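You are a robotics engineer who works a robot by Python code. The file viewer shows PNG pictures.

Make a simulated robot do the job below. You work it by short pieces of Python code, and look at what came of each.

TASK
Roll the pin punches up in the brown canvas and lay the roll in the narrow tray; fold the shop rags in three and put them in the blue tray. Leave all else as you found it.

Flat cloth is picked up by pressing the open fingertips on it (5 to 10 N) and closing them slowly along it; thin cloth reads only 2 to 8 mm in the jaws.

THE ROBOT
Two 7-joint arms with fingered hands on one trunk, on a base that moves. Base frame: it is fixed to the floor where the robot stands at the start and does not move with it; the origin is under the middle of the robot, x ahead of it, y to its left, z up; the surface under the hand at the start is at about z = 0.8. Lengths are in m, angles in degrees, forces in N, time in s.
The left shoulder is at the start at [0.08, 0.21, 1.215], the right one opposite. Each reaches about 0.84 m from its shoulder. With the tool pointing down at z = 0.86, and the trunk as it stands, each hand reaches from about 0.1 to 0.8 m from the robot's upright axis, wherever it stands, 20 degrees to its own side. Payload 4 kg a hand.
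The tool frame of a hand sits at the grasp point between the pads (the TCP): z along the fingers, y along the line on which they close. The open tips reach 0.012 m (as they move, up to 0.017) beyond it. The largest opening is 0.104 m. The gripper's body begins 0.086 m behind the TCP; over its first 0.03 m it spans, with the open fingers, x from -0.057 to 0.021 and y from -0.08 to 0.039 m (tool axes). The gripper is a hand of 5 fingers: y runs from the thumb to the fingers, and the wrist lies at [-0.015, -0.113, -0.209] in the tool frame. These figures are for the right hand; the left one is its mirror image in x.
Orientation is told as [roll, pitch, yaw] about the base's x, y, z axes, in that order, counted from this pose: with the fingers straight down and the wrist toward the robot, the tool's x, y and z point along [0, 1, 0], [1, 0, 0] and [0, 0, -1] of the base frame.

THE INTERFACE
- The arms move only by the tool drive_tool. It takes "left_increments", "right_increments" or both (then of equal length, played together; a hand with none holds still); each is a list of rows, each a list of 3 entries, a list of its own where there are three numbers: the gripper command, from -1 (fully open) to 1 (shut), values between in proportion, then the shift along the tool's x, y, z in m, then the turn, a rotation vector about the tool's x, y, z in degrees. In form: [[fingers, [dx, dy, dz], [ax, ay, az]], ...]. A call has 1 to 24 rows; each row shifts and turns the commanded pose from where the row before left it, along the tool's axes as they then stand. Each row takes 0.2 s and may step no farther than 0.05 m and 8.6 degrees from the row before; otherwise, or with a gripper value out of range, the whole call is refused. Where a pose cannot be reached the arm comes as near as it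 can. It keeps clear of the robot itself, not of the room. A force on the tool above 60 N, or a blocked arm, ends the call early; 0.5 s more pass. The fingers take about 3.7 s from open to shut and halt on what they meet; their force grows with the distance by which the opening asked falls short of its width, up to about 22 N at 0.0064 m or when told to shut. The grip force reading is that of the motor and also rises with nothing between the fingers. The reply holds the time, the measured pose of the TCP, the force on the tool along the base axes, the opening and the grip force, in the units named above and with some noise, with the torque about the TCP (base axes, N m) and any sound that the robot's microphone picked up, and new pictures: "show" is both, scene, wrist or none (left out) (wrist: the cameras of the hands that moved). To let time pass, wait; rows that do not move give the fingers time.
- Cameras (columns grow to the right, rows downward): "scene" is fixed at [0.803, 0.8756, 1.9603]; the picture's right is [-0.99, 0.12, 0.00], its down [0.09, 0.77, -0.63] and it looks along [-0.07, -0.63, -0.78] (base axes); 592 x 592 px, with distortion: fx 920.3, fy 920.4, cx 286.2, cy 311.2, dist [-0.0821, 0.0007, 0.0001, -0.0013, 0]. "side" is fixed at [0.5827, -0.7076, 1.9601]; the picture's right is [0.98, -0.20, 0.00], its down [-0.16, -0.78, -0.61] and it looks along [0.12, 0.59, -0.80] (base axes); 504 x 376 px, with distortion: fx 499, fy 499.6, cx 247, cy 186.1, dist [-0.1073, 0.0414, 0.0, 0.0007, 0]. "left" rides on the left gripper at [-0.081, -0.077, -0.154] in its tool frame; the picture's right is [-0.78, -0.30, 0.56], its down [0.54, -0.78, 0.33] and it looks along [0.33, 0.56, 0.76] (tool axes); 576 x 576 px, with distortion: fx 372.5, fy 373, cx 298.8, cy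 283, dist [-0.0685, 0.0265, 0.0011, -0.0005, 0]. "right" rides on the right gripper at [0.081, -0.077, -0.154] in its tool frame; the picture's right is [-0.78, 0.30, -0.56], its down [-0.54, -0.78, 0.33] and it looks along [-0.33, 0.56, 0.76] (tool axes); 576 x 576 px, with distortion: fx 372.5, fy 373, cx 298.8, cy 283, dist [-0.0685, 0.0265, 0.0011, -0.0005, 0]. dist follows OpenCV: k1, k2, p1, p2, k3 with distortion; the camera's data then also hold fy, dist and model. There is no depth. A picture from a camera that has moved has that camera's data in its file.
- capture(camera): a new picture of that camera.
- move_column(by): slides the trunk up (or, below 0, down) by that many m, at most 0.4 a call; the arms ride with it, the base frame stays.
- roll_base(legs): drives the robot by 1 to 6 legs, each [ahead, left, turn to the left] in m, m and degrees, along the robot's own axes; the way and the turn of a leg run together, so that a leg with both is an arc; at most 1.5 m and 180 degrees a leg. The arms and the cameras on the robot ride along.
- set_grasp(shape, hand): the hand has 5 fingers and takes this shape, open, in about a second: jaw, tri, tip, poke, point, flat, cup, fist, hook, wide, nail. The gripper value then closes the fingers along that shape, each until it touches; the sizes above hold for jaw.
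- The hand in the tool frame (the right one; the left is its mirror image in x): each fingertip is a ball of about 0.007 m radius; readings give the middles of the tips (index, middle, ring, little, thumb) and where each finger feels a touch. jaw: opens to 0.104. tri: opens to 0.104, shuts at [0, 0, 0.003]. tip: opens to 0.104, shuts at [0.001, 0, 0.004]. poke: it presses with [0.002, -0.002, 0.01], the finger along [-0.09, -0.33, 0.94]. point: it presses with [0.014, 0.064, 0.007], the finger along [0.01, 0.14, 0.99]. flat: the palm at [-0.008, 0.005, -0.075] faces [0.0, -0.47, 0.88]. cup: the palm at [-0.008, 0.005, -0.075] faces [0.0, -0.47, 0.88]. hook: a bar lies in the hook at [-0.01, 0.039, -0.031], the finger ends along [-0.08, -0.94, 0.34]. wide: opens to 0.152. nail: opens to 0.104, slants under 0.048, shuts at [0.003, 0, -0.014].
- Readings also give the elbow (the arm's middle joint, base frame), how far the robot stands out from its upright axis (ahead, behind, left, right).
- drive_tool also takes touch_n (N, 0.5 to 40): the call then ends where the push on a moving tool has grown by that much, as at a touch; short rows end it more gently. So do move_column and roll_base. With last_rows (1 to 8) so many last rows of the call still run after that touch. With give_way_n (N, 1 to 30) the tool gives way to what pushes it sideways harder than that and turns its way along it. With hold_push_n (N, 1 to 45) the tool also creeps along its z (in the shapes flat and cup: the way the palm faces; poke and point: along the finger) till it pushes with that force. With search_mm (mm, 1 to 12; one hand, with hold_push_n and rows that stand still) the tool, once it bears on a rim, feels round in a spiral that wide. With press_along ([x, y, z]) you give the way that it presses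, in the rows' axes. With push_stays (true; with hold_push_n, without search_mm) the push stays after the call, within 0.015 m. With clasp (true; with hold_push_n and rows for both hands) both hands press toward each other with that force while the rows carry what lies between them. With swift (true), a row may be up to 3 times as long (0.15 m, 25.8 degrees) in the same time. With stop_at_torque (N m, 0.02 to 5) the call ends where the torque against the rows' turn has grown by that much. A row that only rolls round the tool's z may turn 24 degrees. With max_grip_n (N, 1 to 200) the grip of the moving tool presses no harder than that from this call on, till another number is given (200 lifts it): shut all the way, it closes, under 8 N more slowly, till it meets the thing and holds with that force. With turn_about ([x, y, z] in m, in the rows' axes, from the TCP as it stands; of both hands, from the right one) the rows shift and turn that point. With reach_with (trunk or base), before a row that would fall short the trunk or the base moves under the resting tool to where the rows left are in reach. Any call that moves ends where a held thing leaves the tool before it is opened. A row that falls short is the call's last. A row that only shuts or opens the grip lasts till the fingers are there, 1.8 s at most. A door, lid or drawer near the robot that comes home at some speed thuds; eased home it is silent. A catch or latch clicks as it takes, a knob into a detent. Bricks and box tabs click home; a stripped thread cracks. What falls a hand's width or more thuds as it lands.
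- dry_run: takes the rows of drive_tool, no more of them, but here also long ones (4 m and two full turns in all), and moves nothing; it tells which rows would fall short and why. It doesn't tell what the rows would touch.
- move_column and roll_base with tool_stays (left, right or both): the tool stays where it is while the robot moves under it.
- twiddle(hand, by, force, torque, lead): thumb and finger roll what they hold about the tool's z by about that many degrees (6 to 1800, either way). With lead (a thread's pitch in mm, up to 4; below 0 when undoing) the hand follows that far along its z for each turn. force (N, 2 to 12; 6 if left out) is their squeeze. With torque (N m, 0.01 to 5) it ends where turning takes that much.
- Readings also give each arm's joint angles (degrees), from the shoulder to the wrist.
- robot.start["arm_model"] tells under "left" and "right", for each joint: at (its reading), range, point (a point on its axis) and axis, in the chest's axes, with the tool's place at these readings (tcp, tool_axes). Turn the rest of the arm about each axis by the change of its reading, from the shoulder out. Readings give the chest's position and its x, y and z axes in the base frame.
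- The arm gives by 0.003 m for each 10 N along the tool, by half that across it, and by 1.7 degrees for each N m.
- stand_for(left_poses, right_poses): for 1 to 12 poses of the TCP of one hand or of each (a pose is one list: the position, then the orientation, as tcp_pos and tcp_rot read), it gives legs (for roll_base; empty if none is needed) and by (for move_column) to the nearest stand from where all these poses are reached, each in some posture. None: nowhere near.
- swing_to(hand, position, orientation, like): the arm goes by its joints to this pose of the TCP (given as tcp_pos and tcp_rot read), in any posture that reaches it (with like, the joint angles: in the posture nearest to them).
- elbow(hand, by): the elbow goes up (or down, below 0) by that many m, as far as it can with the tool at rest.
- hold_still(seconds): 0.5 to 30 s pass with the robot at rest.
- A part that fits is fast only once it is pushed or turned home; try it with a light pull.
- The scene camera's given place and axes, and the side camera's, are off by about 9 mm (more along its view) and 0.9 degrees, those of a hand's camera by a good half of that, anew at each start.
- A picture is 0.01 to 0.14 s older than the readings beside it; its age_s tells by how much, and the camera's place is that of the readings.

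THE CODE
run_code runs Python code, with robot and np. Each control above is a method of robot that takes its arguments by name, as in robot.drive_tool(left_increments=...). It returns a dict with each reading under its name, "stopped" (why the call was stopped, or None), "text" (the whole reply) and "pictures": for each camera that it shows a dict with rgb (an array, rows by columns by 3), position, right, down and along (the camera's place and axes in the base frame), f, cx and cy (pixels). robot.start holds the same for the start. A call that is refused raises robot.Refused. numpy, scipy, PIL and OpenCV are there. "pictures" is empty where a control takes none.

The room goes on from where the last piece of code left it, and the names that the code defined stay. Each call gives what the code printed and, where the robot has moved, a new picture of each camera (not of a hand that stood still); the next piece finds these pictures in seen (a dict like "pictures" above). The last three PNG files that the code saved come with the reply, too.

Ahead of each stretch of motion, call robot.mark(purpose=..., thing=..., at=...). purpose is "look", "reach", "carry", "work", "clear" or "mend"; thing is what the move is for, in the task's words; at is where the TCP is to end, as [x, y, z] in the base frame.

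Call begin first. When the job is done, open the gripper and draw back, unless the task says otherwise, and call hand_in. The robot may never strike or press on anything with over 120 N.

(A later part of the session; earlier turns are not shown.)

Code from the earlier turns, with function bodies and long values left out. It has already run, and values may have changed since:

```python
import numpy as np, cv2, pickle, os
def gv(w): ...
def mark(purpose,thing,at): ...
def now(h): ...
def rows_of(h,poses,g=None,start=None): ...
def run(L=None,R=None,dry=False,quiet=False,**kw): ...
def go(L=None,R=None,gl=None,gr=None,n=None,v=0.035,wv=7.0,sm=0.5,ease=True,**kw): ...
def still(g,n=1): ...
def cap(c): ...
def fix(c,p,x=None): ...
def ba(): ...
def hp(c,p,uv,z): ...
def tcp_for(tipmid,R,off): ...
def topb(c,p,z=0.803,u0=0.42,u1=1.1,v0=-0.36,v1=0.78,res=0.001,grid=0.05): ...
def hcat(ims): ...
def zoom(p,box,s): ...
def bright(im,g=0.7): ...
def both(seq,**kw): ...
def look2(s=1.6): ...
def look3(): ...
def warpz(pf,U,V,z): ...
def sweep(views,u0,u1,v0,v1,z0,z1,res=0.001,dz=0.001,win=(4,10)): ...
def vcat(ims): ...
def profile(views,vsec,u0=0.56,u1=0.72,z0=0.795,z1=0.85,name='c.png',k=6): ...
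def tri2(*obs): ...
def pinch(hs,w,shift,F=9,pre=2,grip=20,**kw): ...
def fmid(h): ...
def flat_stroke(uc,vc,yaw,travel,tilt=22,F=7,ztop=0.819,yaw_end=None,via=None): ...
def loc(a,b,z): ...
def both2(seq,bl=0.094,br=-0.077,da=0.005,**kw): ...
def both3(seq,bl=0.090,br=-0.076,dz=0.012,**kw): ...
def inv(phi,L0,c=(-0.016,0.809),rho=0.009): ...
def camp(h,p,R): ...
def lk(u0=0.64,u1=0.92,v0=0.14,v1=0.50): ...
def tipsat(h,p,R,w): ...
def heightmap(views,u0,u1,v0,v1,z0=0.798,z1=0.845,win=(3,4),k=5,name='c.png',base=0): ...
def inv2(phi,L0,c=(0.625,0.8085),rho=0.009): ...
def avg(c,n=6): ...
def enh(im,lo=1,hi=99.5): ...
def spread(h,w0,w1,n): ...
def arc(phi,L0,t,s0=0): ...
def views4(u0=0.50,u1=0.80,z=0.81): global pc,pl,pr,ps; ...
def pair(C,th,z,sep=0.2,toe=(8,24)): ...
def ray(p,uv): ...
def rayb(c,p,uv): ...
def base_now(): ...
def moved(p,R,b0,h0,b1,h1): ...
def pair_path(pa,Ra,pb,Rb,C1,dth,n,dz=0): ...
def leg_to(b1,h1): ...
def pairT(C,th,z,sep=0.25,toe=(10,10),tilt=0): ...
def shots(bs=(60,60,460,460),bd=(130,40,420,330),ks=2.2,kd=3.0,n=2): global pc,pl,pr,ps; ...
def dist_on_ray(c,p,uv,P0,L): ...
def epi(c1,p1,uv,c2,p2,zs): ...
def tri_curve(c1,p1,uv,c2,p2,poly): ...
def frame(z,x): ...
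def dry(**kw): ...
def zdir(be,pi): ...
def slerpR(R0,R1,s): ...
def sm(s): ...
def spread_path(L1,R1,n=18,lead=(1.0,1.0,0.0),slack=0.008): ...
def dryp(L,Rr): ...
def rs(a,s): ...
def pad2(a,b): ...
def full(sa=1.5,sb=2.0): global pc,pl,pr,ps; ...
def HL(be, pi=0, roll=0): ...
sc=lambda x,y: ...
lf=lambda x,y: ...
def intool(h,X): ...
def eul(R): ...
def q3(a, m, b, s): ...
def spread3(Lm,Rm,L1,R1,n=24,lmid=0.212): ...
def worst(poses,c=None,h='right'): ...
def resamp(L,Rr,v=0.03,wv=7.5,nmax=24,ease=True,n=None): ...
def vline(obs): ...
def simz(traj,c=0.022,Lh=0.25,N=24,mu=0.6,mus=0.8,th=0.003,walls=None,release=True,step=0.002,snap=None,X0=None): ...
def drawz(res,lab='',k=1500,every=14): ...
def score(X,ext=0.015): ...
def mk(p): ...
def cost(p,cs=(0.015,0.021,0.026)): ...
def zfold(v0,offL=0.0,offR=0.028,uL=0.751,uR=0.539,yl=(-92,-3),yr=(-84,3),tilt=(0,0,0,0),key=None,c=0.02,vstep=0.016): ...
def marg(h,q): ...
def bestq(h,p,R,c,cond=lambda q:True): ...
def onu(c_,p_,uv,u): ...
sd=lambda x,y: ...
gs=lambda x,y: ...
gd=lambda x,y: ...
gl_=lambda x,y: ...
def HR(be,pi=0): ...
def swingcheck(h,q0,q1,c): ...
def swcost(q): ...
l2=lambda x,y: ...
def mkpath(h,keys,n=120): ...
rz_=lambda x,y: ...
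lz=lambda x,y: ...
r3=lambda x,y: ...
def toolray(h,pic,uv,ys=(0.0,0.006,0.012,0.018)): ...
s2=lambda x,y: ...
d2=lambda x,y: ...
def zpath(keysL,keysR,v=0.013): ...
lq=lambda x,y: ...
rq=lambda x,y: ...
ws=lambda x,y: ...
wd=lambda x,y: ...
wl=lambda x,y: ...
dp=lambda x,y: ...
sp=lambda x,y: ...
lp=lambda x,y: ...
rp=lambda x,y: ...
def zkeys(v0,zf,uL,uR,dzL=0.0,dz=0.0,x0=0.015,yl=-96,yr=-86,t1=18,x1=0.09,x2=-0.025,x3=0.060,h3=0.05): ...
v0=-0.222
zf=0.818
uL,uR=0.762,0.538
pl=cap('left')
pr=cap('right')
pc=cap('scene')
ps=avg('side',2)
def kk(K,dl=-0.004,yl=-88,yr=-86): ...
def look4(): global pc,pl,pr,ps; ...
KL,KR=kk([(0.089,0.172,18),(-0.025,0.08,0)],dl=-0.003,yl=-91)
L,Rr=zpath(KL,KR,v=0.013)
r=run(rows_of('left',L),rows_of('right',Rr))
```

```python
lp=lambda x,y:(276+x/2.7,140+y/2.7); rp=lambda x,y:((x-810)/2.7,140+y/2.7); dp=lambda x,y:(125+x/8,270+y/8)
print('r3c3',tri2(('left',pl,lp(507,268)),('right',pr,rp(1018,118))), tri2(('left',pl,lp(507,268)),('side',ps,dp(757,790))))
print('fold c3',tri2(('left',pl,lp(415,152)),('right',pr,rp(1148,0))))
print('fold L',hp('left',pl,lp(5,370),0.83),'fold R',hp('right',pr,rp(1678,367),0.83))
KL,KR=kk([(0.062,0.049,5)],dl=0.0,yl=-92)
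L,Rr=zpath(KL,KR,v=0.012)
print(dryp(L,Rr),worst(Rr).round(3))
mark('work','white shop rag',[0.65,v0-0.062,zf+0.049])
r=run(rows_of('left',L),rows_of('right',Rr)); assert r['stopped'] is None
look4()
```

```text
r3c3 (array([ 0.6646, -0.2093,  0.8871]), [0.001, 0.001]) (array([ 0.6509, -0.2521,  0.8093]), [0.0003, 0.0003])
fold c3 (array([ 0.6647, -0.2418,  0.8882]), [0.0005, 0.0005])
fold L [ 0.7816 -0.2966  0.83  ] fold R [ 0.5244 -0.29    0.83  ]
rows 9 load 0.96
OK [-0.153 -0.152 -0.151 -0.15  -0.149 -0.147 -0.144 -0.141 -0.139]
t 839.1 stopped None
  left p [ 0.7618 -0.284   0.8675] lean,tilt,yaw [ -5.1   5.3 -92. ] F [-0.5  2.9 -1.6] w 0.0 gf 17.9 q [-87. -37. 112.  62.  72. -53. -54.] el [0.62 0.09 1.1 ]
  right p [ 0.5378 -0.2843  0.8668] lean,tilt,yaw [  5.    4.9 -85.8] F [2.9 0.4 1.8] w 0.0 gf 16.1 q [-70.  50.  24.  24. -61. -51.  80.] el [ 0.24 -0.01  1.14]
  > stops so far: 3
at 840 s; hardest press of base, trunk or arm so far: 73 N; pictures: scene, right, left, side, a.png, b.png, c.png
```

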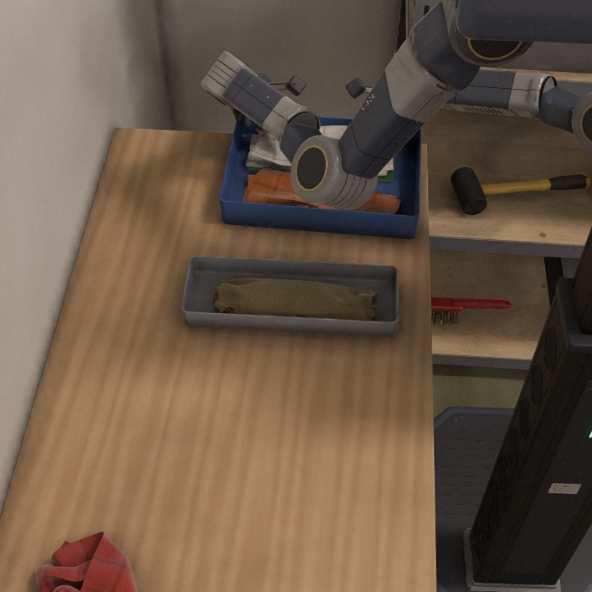

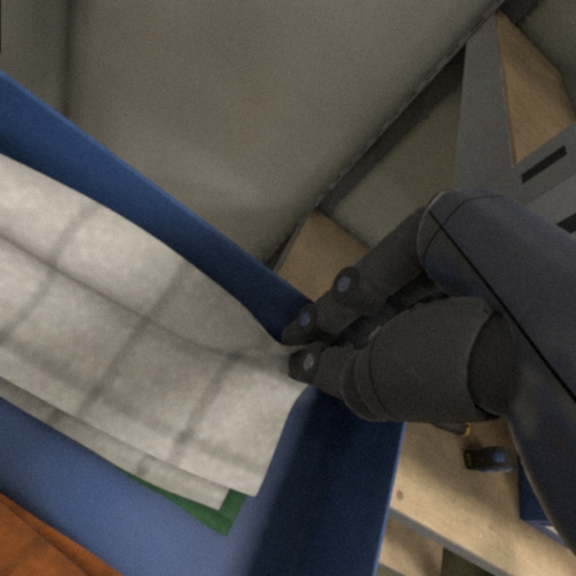

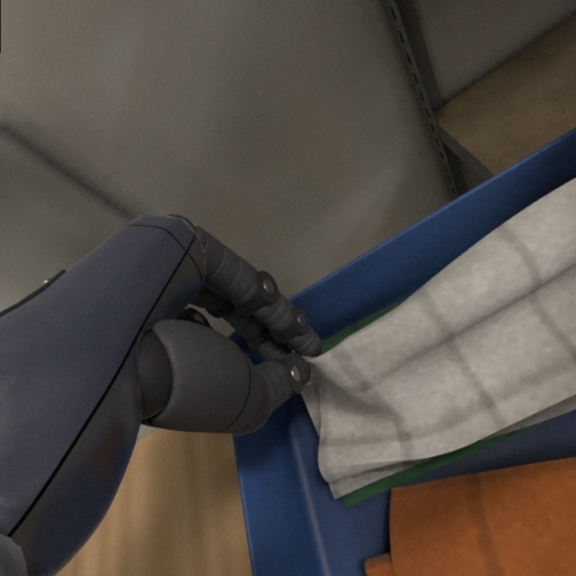

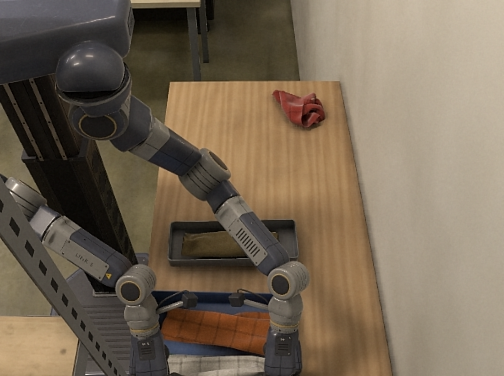

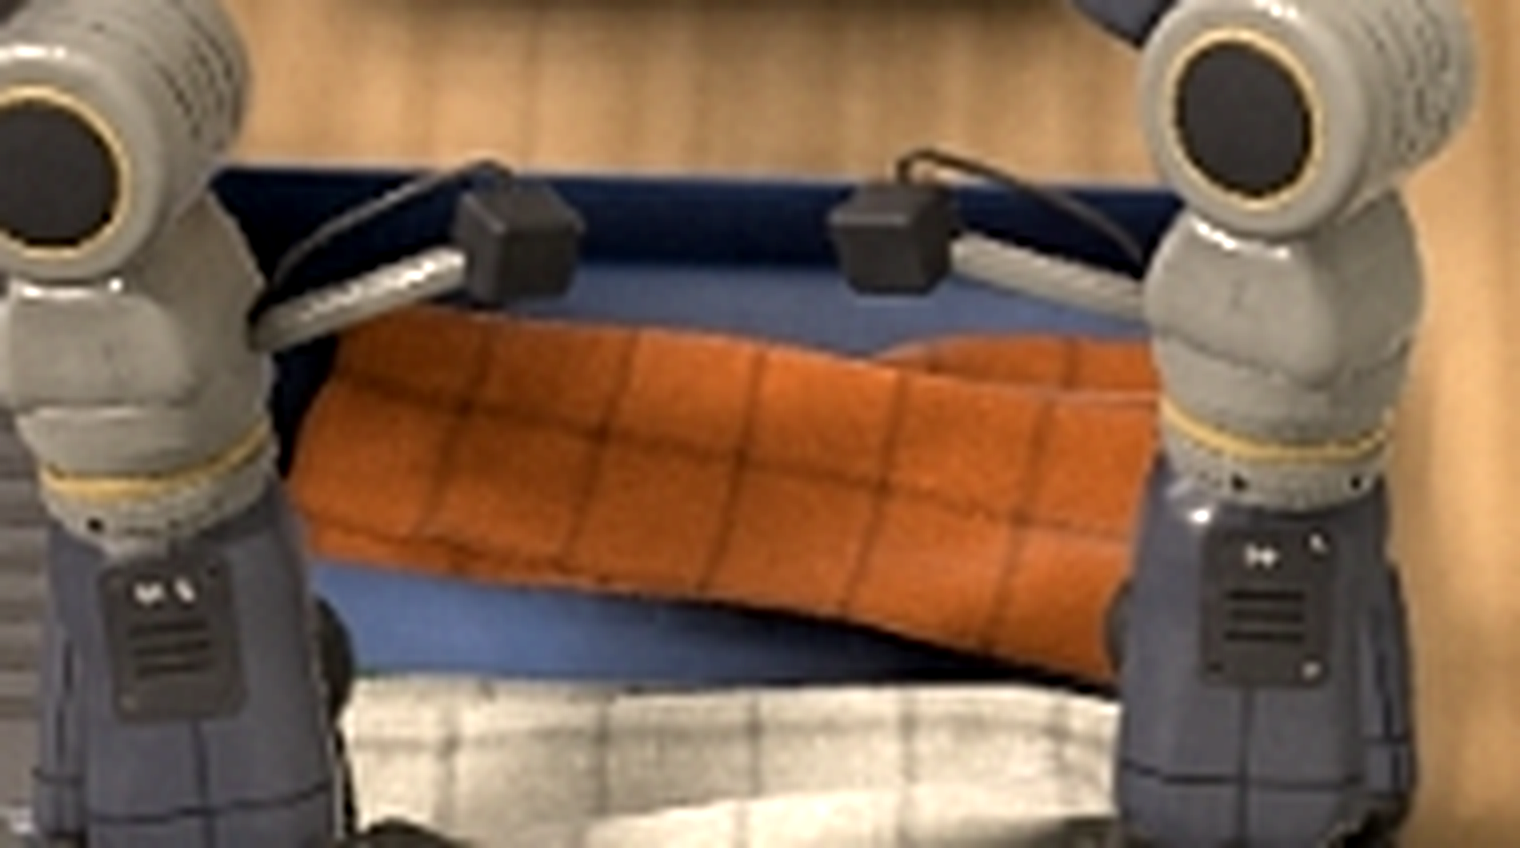

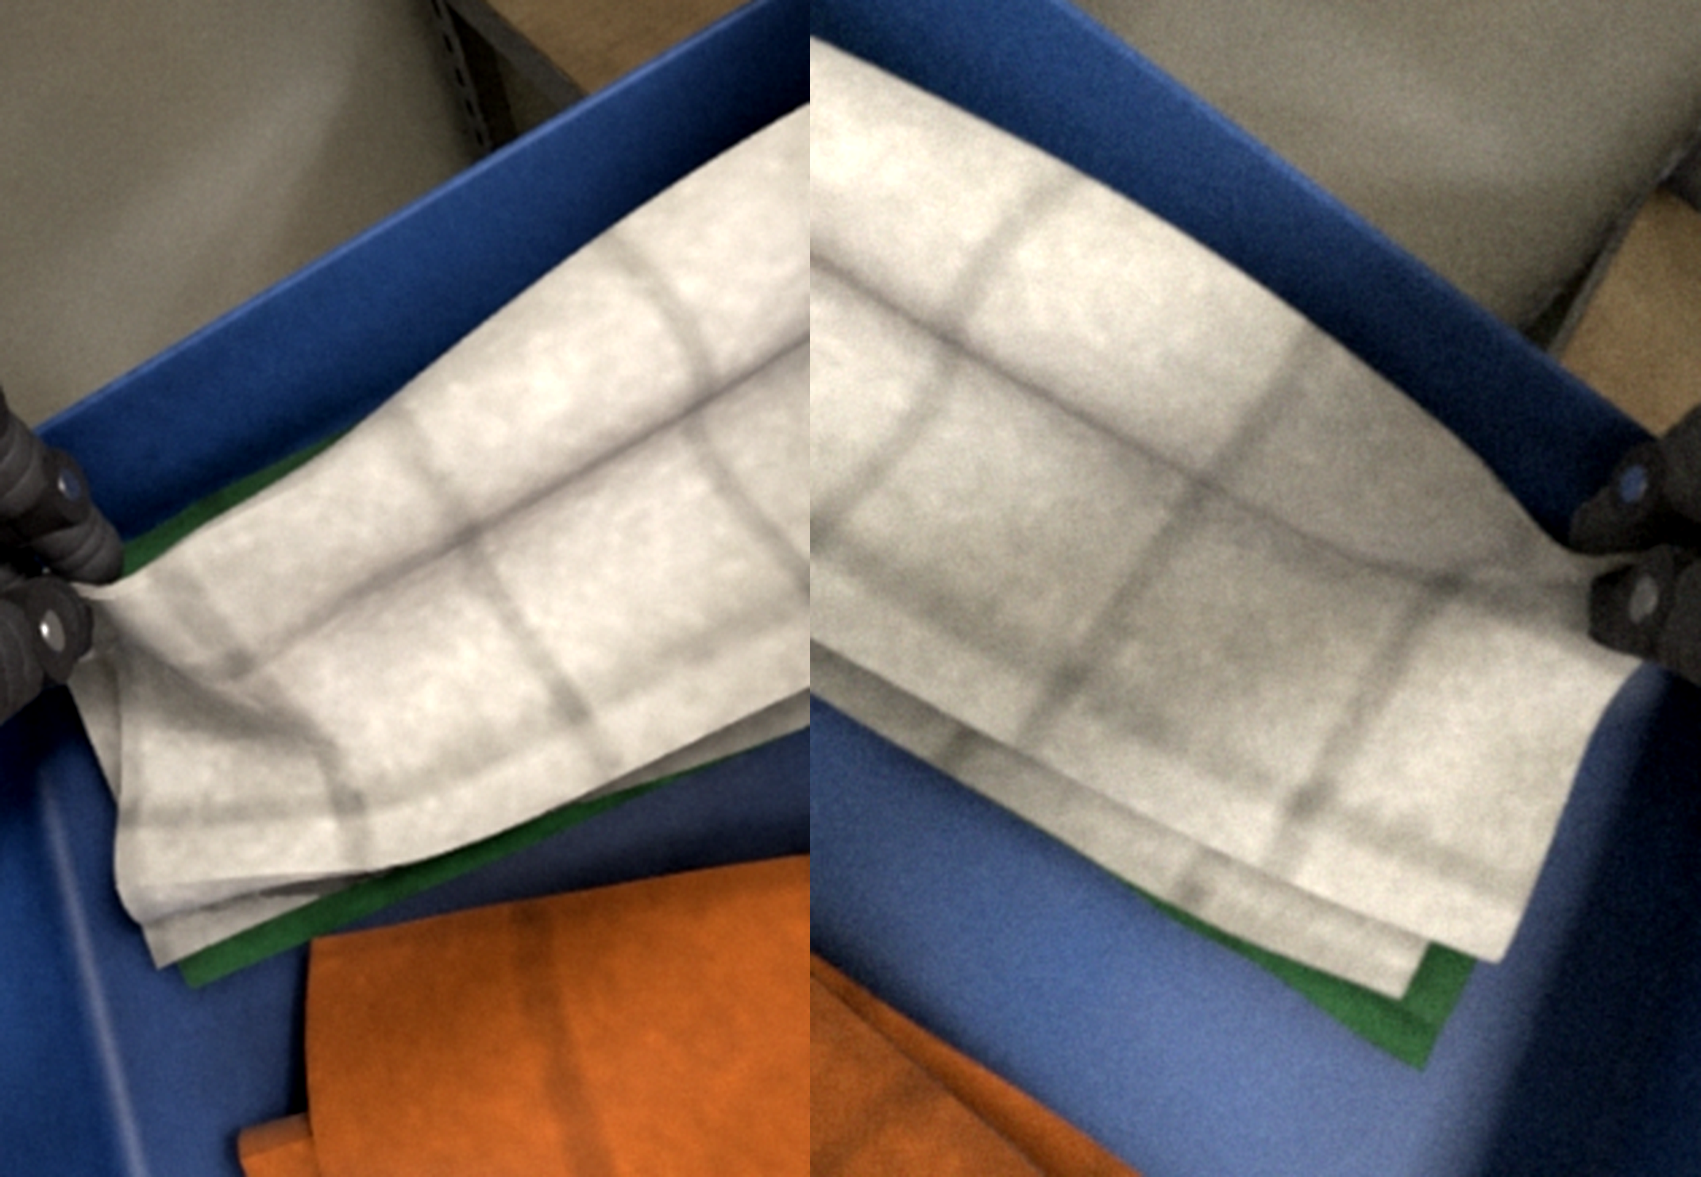

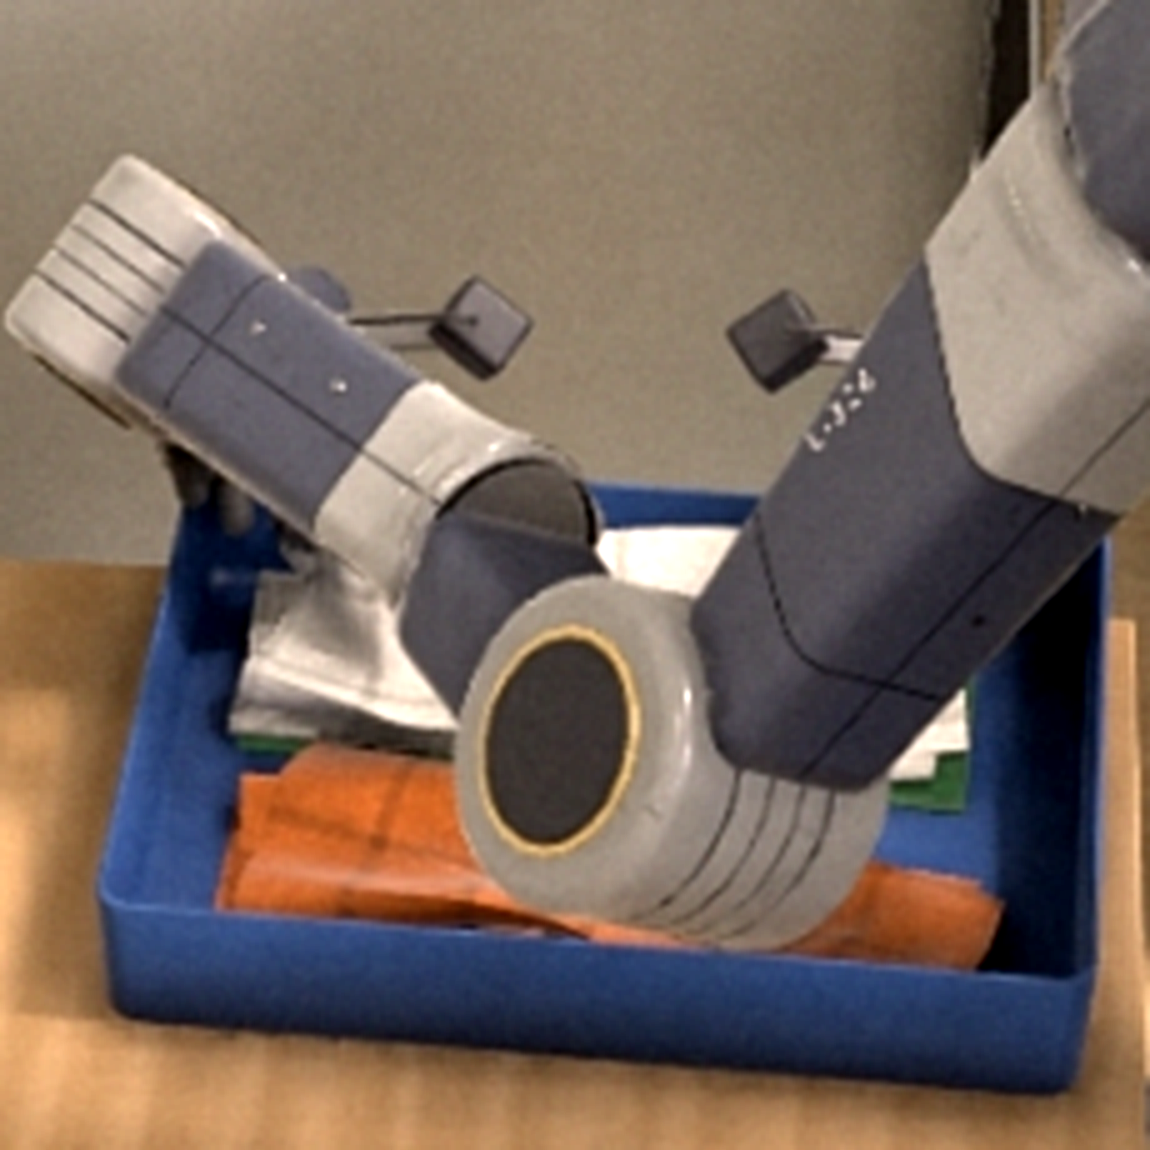

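```python
for nm,o in dict(r2c2=[('left',pl,lp(575,715)),('side',ps,dp(910,722))],r2c3=[('right',pr,rp(822,535)),('side',ps,dp(757,733))],r2c4=[('right',pr,rp(1070,678)),('side',ps,dp(603,738))],r2c5=[('right',pr,rp(1305,800)),('side',ps,dp(450,742))],r2c1=[('left',pl,lp(345,800)),('side',ps,dp(1060,733))],
   fc2=[('left',pl,lp(622,778)),('side',ps,dp(910,686))],fc4=[('right',pr,rp(1025,755)),('side',ps,dp(603,700))],fR=[('right',pr,rp(1503,962)),('scene',pc,(200+968/5,20+750/5))],bR=[('right',pr,rp(1403,1000)),('scene',pc,(200+933/5,20+780/5))],bL=[('left',pl,lp(158,968)),('scene',pc,(200+230/5,20+725/5))]).items():
    X,e=tri2(*o); print(nm,X.round(4),e)
print('far rim',hp('left',pl,lp(400,222),0.858),hp('right',pr,rp(1350,205),0.858))
```

```text
r2c2 [ 0.695  -0.2359  0.8177] [0.0003, 0.0003]
r2c3 [ 0.6513 -0.2373  0.8162] [0.0005, 0.0005]
r2c4 [ 0.6068 -0.2372  0.8139] [0.0007, 0.0007]
r2c5 [ 0.5619 -0.2379  0.8143] [0.0003, 0.0003]
r2c1 [ 0.7387 -0.2403  0.8181] [0.0002, 0.0002]
fc2 [ 0.6946 -0.2242  0.8144] [0.0009, 0.0009]
fc4 [ 0.6059 -0.2245  0.8091] [0.0005, 0.0005]
fR [ 0.5177 -0.2286  0.82  ] [0.0004, 0.0004]
bR [ 0.5303 -0.217   0.815 ] [0.0006, 0.0006]
bL [ 0.7867 -0.2277  0.8171] [0.0, 0.0]
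far rim [ 0.6724 -0.3189  0.858 ] [ 0.6149 -0.3208  0.858 ]
at 840 s; hardest press of base, trunk or arm so far: 73 N; pictures: none, as the robot has not moved
```

```python
mark('clear','white shop rag',[0.65,-0.272,0.93])
pL,RL=now('left'); pR,RR=now('right')
d1=np.array([0,0.006,-0.002]); d2=np.array([0,0.011,-0.004])
L=[(pL+d1,RL),(pL+d2,RL)]; Rr=[(pR+d1,RR),(pR+d2,RR)]
rl=rows_of('left',L,1.0)+still(gv(0.022),1); rr=rows_of('right',Rr,1.0)+still(gv(0.022),1)
r=run(rl,rr); assert r['stopped'] is None
pL,RL=now('left'); pR,RR=now('right')
r=go(L=[(pL+np.array([0,0.002,0.06]),RL)],R=[(pR+np.array([0,0.002,0.06]),RR)],v=0.02); assert r['stopped'] is None
look4()
```

```text
t 841.1 stopped None
  left p [ 0.7622 -0.2731  0.8635] lean,tilt,yaw [ -5.    5.3 -92.1] F [-1.   2.7 -0.9] w 0.0221 gf 0.1 q [-85. -36. 111.  62.  72. -54. -55.] el [0.62 0.1  1.1 ]
  right p [ 0.5377 -0.2737  0.8624] lean,tilt,yaw [  5.    4.9 -85.8] F [ 0.5 -2.5  2.6] w 0.023 gf 0.1 q [-71.  49.  23.  25. -61. -51.  81.] el [ 0.24 -0.    1.14]
  > stops so far: 3
t 842.3 stopped None
  left p [ 0.7624 -0.2708  0.9236] lean,tilt,yaw [ -5.    5.2 -92. ] F [ 0.3  3.4 -2.2] w 0.0221 gf 0.0 q [-82. -38. 112.  73.  68. -61. -46.] el [0.63 0.11 1.11]
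  right p [ 0.5377 -0.2717  0.9225] lean,tilt,yaw [  5.    4.9 -85.9] F [-1.8 -2.3 -0.4] w 0.0232 gf 0.0 q [-76.  47.  26.  40. -55. -60.  69.] el [0.24 0.02 1.13]
  > stops so far: 3
at 842 s; hardest press of base, trunk or arm so far: 73 N; pictures: scene, right, left, side, a.png, b.png, c.png
```

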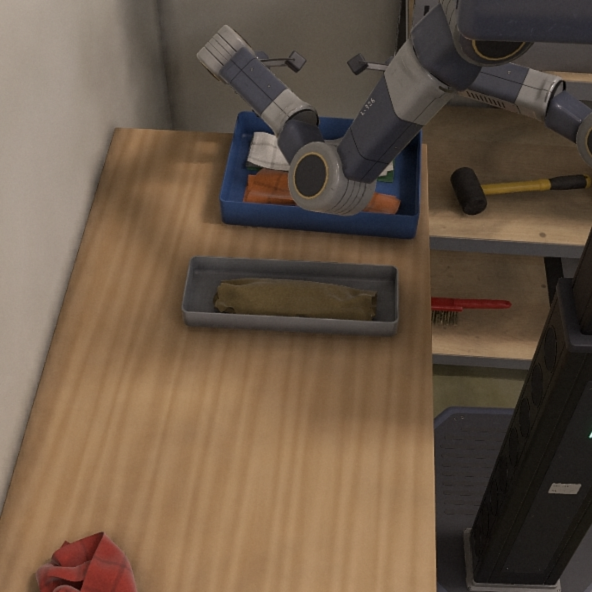

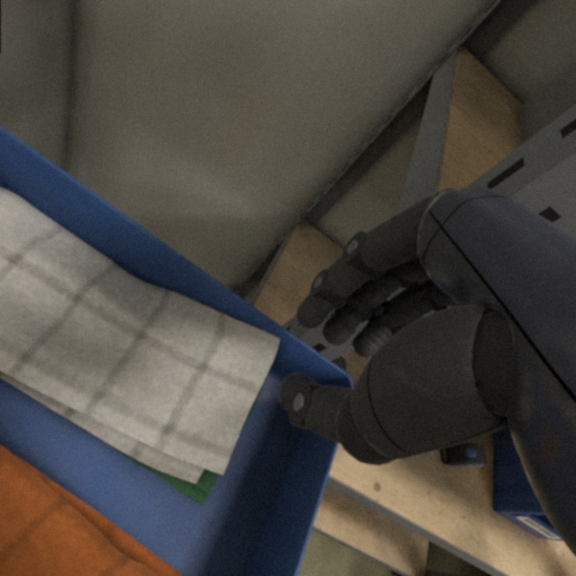

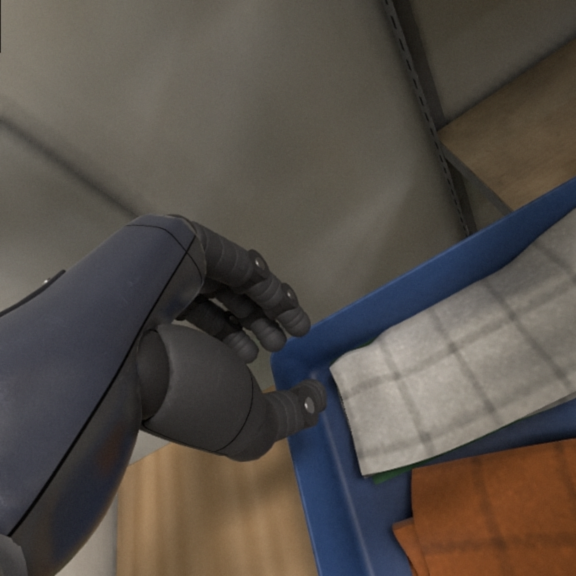

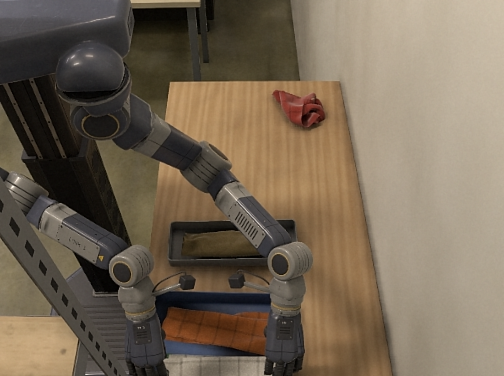

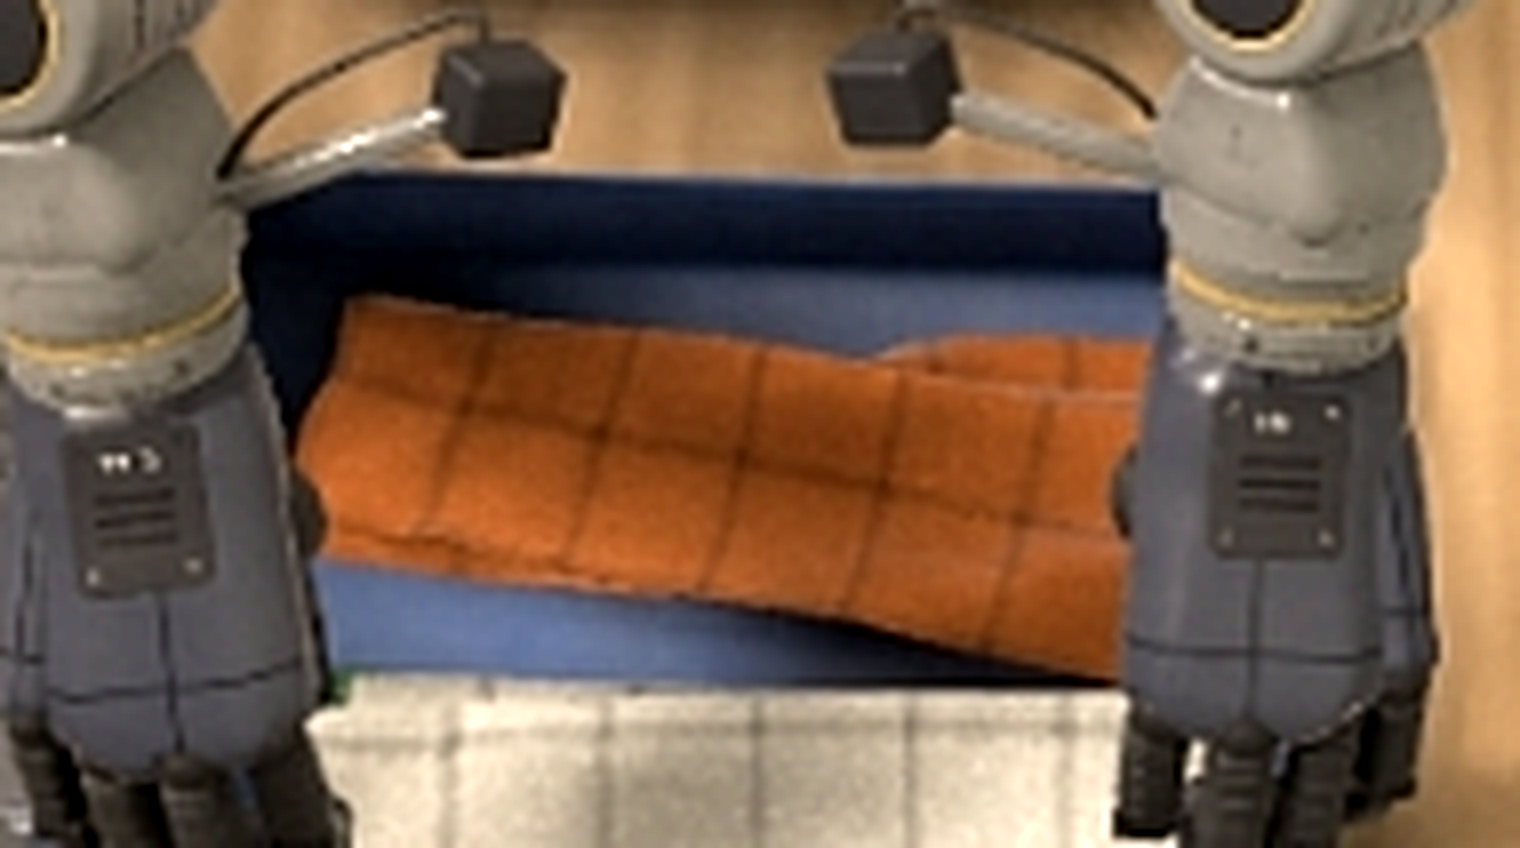

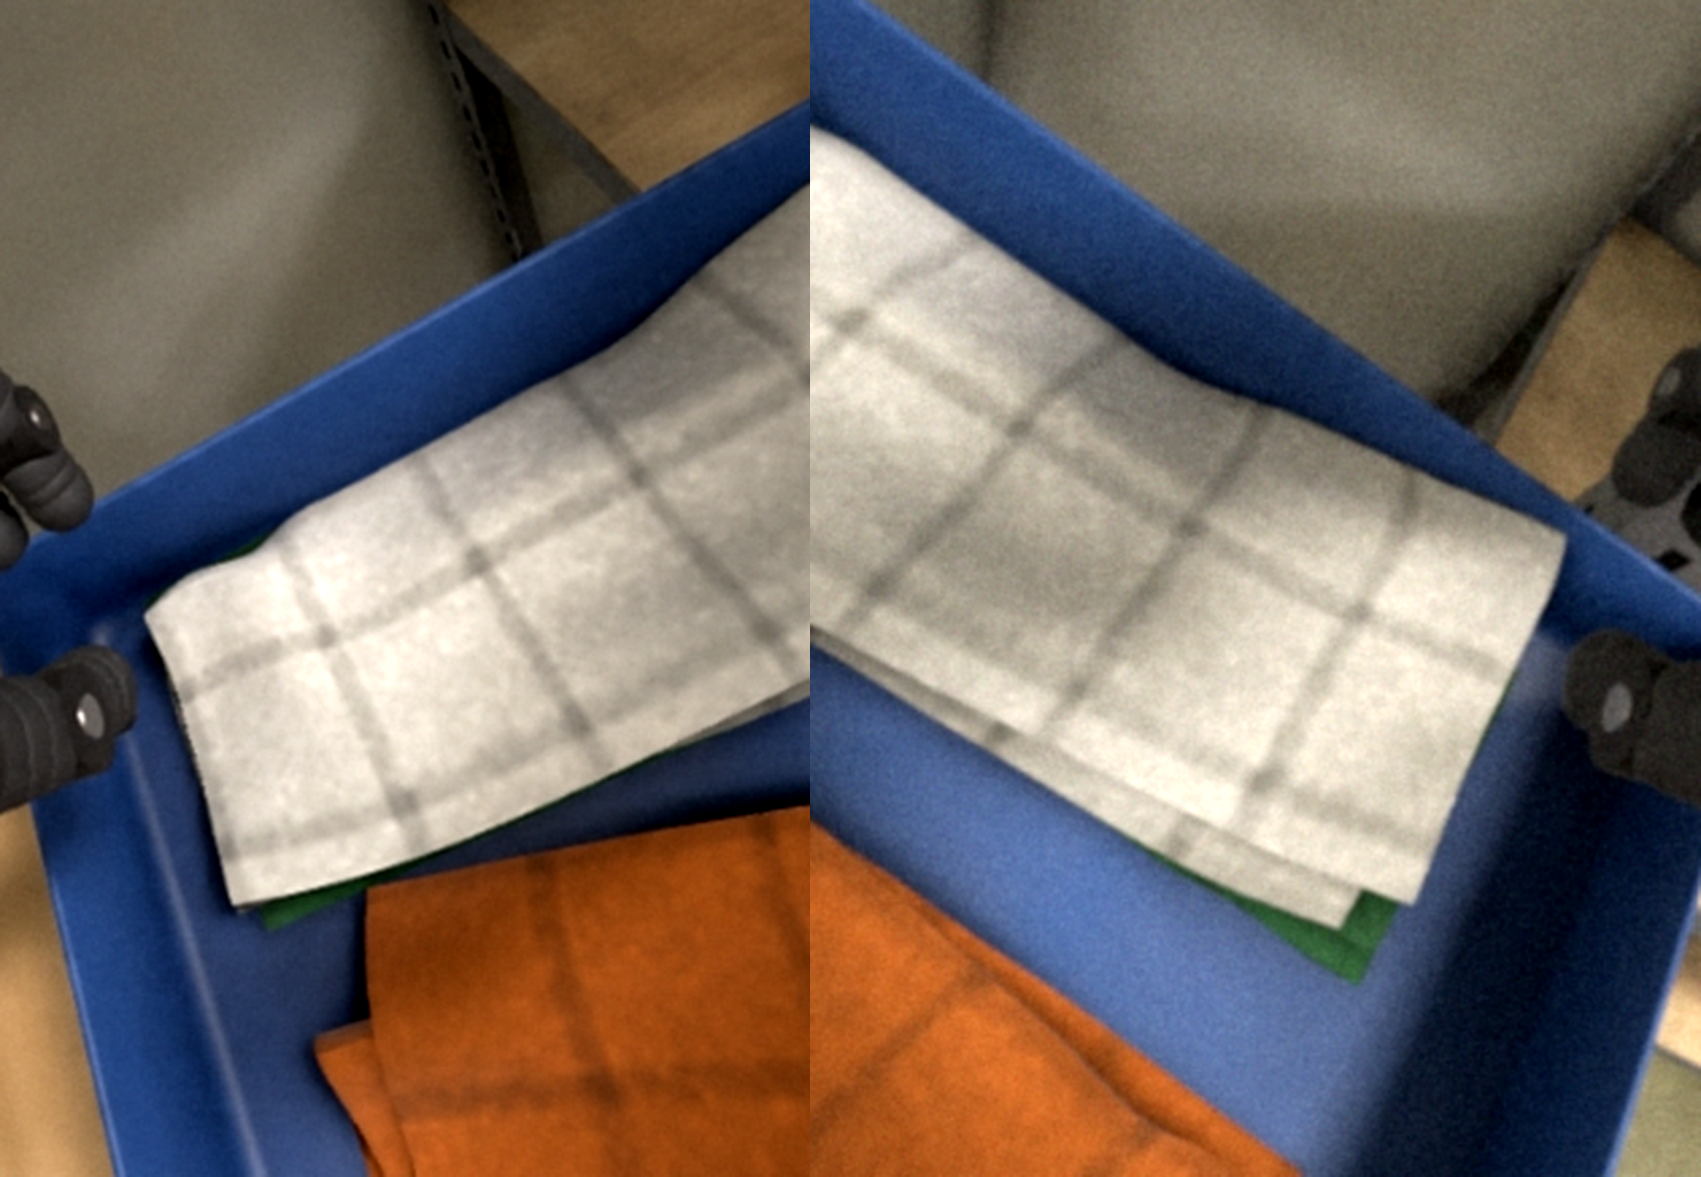

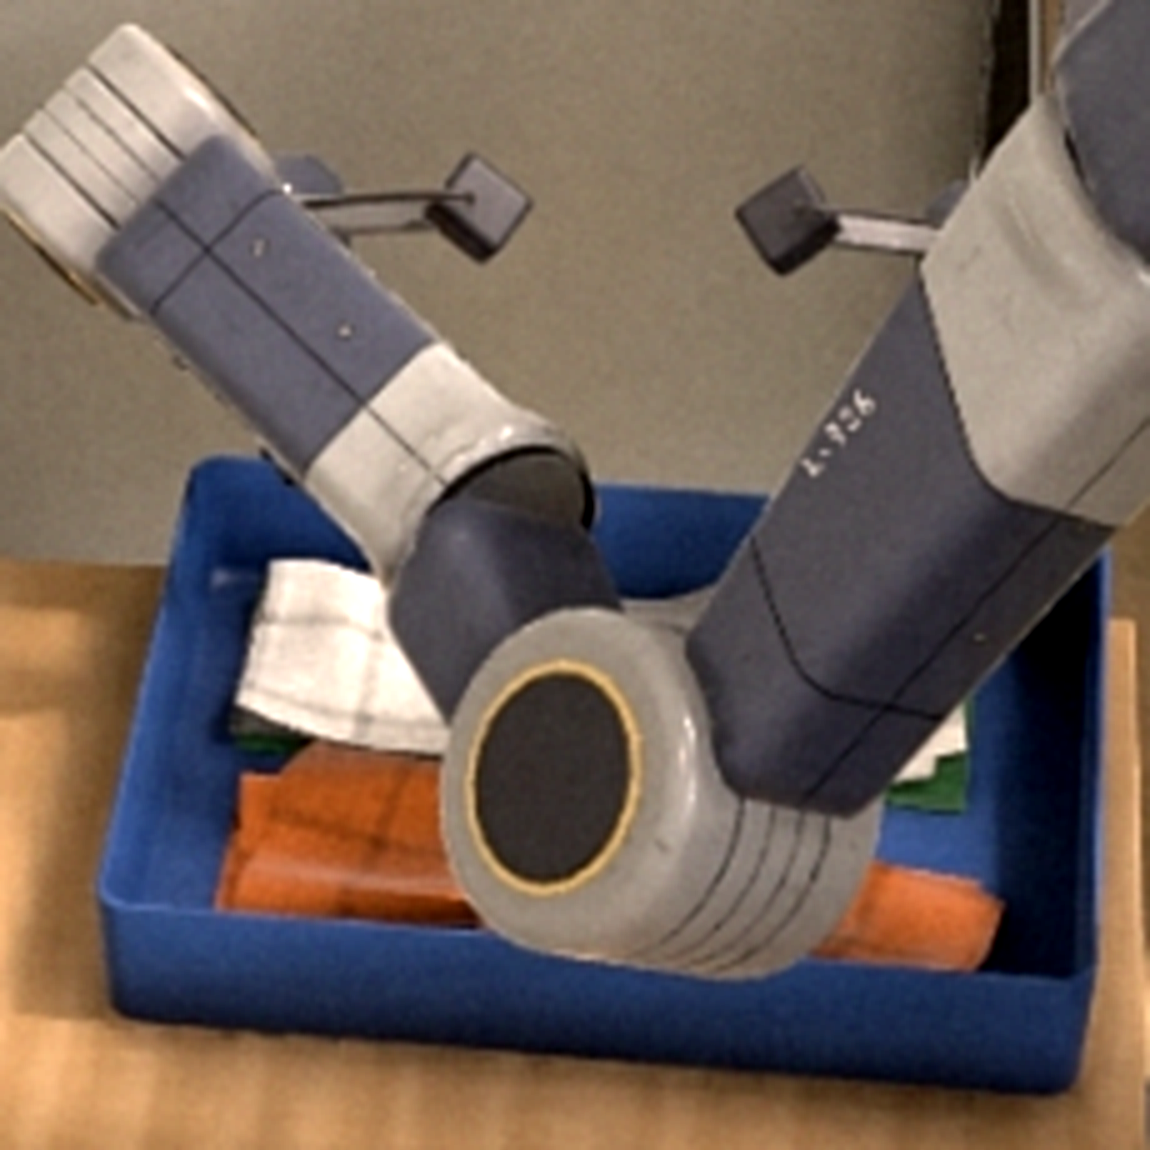

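```python
sp=lambda x,y:(200+x/5,20+y/5)
O={}
O['TL']=tri2(('left',pl,lp(370,885)),('scene',pc,sp(315,742)))[0]
O['F1L']=tri2(('left',pl,lp(316,1042)),('scene',pc,sp(242,773)))[0]
for k_,xy,z in [('BL0',(1195,345),0.806),('Bmid',(1000,335),0.81),('F2L',(1160,405),0.82),('F2R',(345,295),0.812),('TR',(283,505),0.815),('F1R',(312,552),0.81),('Tmid',(700,595),0.818),('F2mid',(760,345),0.818)]:
    O[k_]=hp('side',ps,dp(*xy),z)
for k_,X in O.items(): print(k_,X.round(3))
import cv2
pts=np.array([X[:2] for X in O.values()],np.float32); print(cv2.minAreaRect(pts), cv2.contourArea(cv2.convexHull(pts))/0.267**2)
print(tri2(('right',pr,rp(1566,537)),('left',pl,lp(809,190))) if False else hp('right',pr,rp(1566,537),0.84), hp('right',pr,rp(1566,537),0.85))
```

```text
TL [ 0.755 -0.221  0.816]
F1L [ 0.779 -0.197  0.823]
BL0 [ 0.785 -0.117  0.806]
Bmid [ 0.725 -0.114  0.81 ]
F2L [ 0.773 -0.142  0.82 ]
F2R [ 0.522 -0.097  0.812]
TR [ 0.508 -0.165  0.815]
F1R [ 0.517 -0.178  0.81 ]
Tmid [ 0.634 -0.197  0.818]
F2mid [ 0.652 -0.118  0.818]
((0.6454427242279053, -0.15965095162391663), (0.10655639320611954, 0.27263250946998596), 85.62897491455078) 0.3528770450075733
[ 0.5276 -0.3182  0.84  ] [ 0.5307 -0.3122  0.85  ]
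at 842 s; hardest press of base, trunk or arm so far: 73 N; pictures: none, as the robot has not moved
```

```python
mark('mend','orange shop rag',[0.757,-0.15,0.875])
Lk=[([0.757,-0.15,0.885],(-98,0,-2))]; Rk=[([0.53,-0.16,0.95],(-85,0,12))]
L,Rr=zpath(Lk,Rk,v=0.028); print(dryp(L,Rr),worst(Rr).round(3))
r=run(rows_of('left',L,gv(0.03)),rows_of('right',Rr,gv(0.029))); assert r['stopped'] is None
pl=avg('left',5); pr=avg('right',5); pc=avg('scene',5); ps=avg('side',5)
enh(zoom(pl,(230,130,576,500),4)).save('a.png'); enh(zoom(pr,(0,100,400,500),3.2)).save('b.png')
hcat([enh(zoom(ps,(140,280,310,376),5)),enh(zoom(pc,(210,100,430,240),4))]).save('c.png')
```

```text
rows 6 load 0.89
OK [-0.172 -0.176 -0.179 -0.181 -0.182 -0.182]
t 844.0 stopped None
  left p [ 0.7561 -0.1501  0.8848] lean,tilt,yaw [ -2.2  -0.  -98.2] F [1.1 2.9 0. ] w 0.0294 gf 0.0 q [-58. -32. 103.  80.  64. -71. -63.] el [0.57 0.16 1.09]
  right p [ 0.5303 -0.1595  0.9509] lean,tilt,yaw [ 11.9  -0.1 -85. ] F [-0.  -1.  -0.2] w 0.0286 gf 0.1 q [-93.  36.  31.  66. -46. -71.  68.] el [0.19 0.08 1.09]
  > stops so far: 3
at 844 s; hardest press of base, trunk or arm so far: 73 N; pictures: scene, right, left, side, a.png, b.png, c.png
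```

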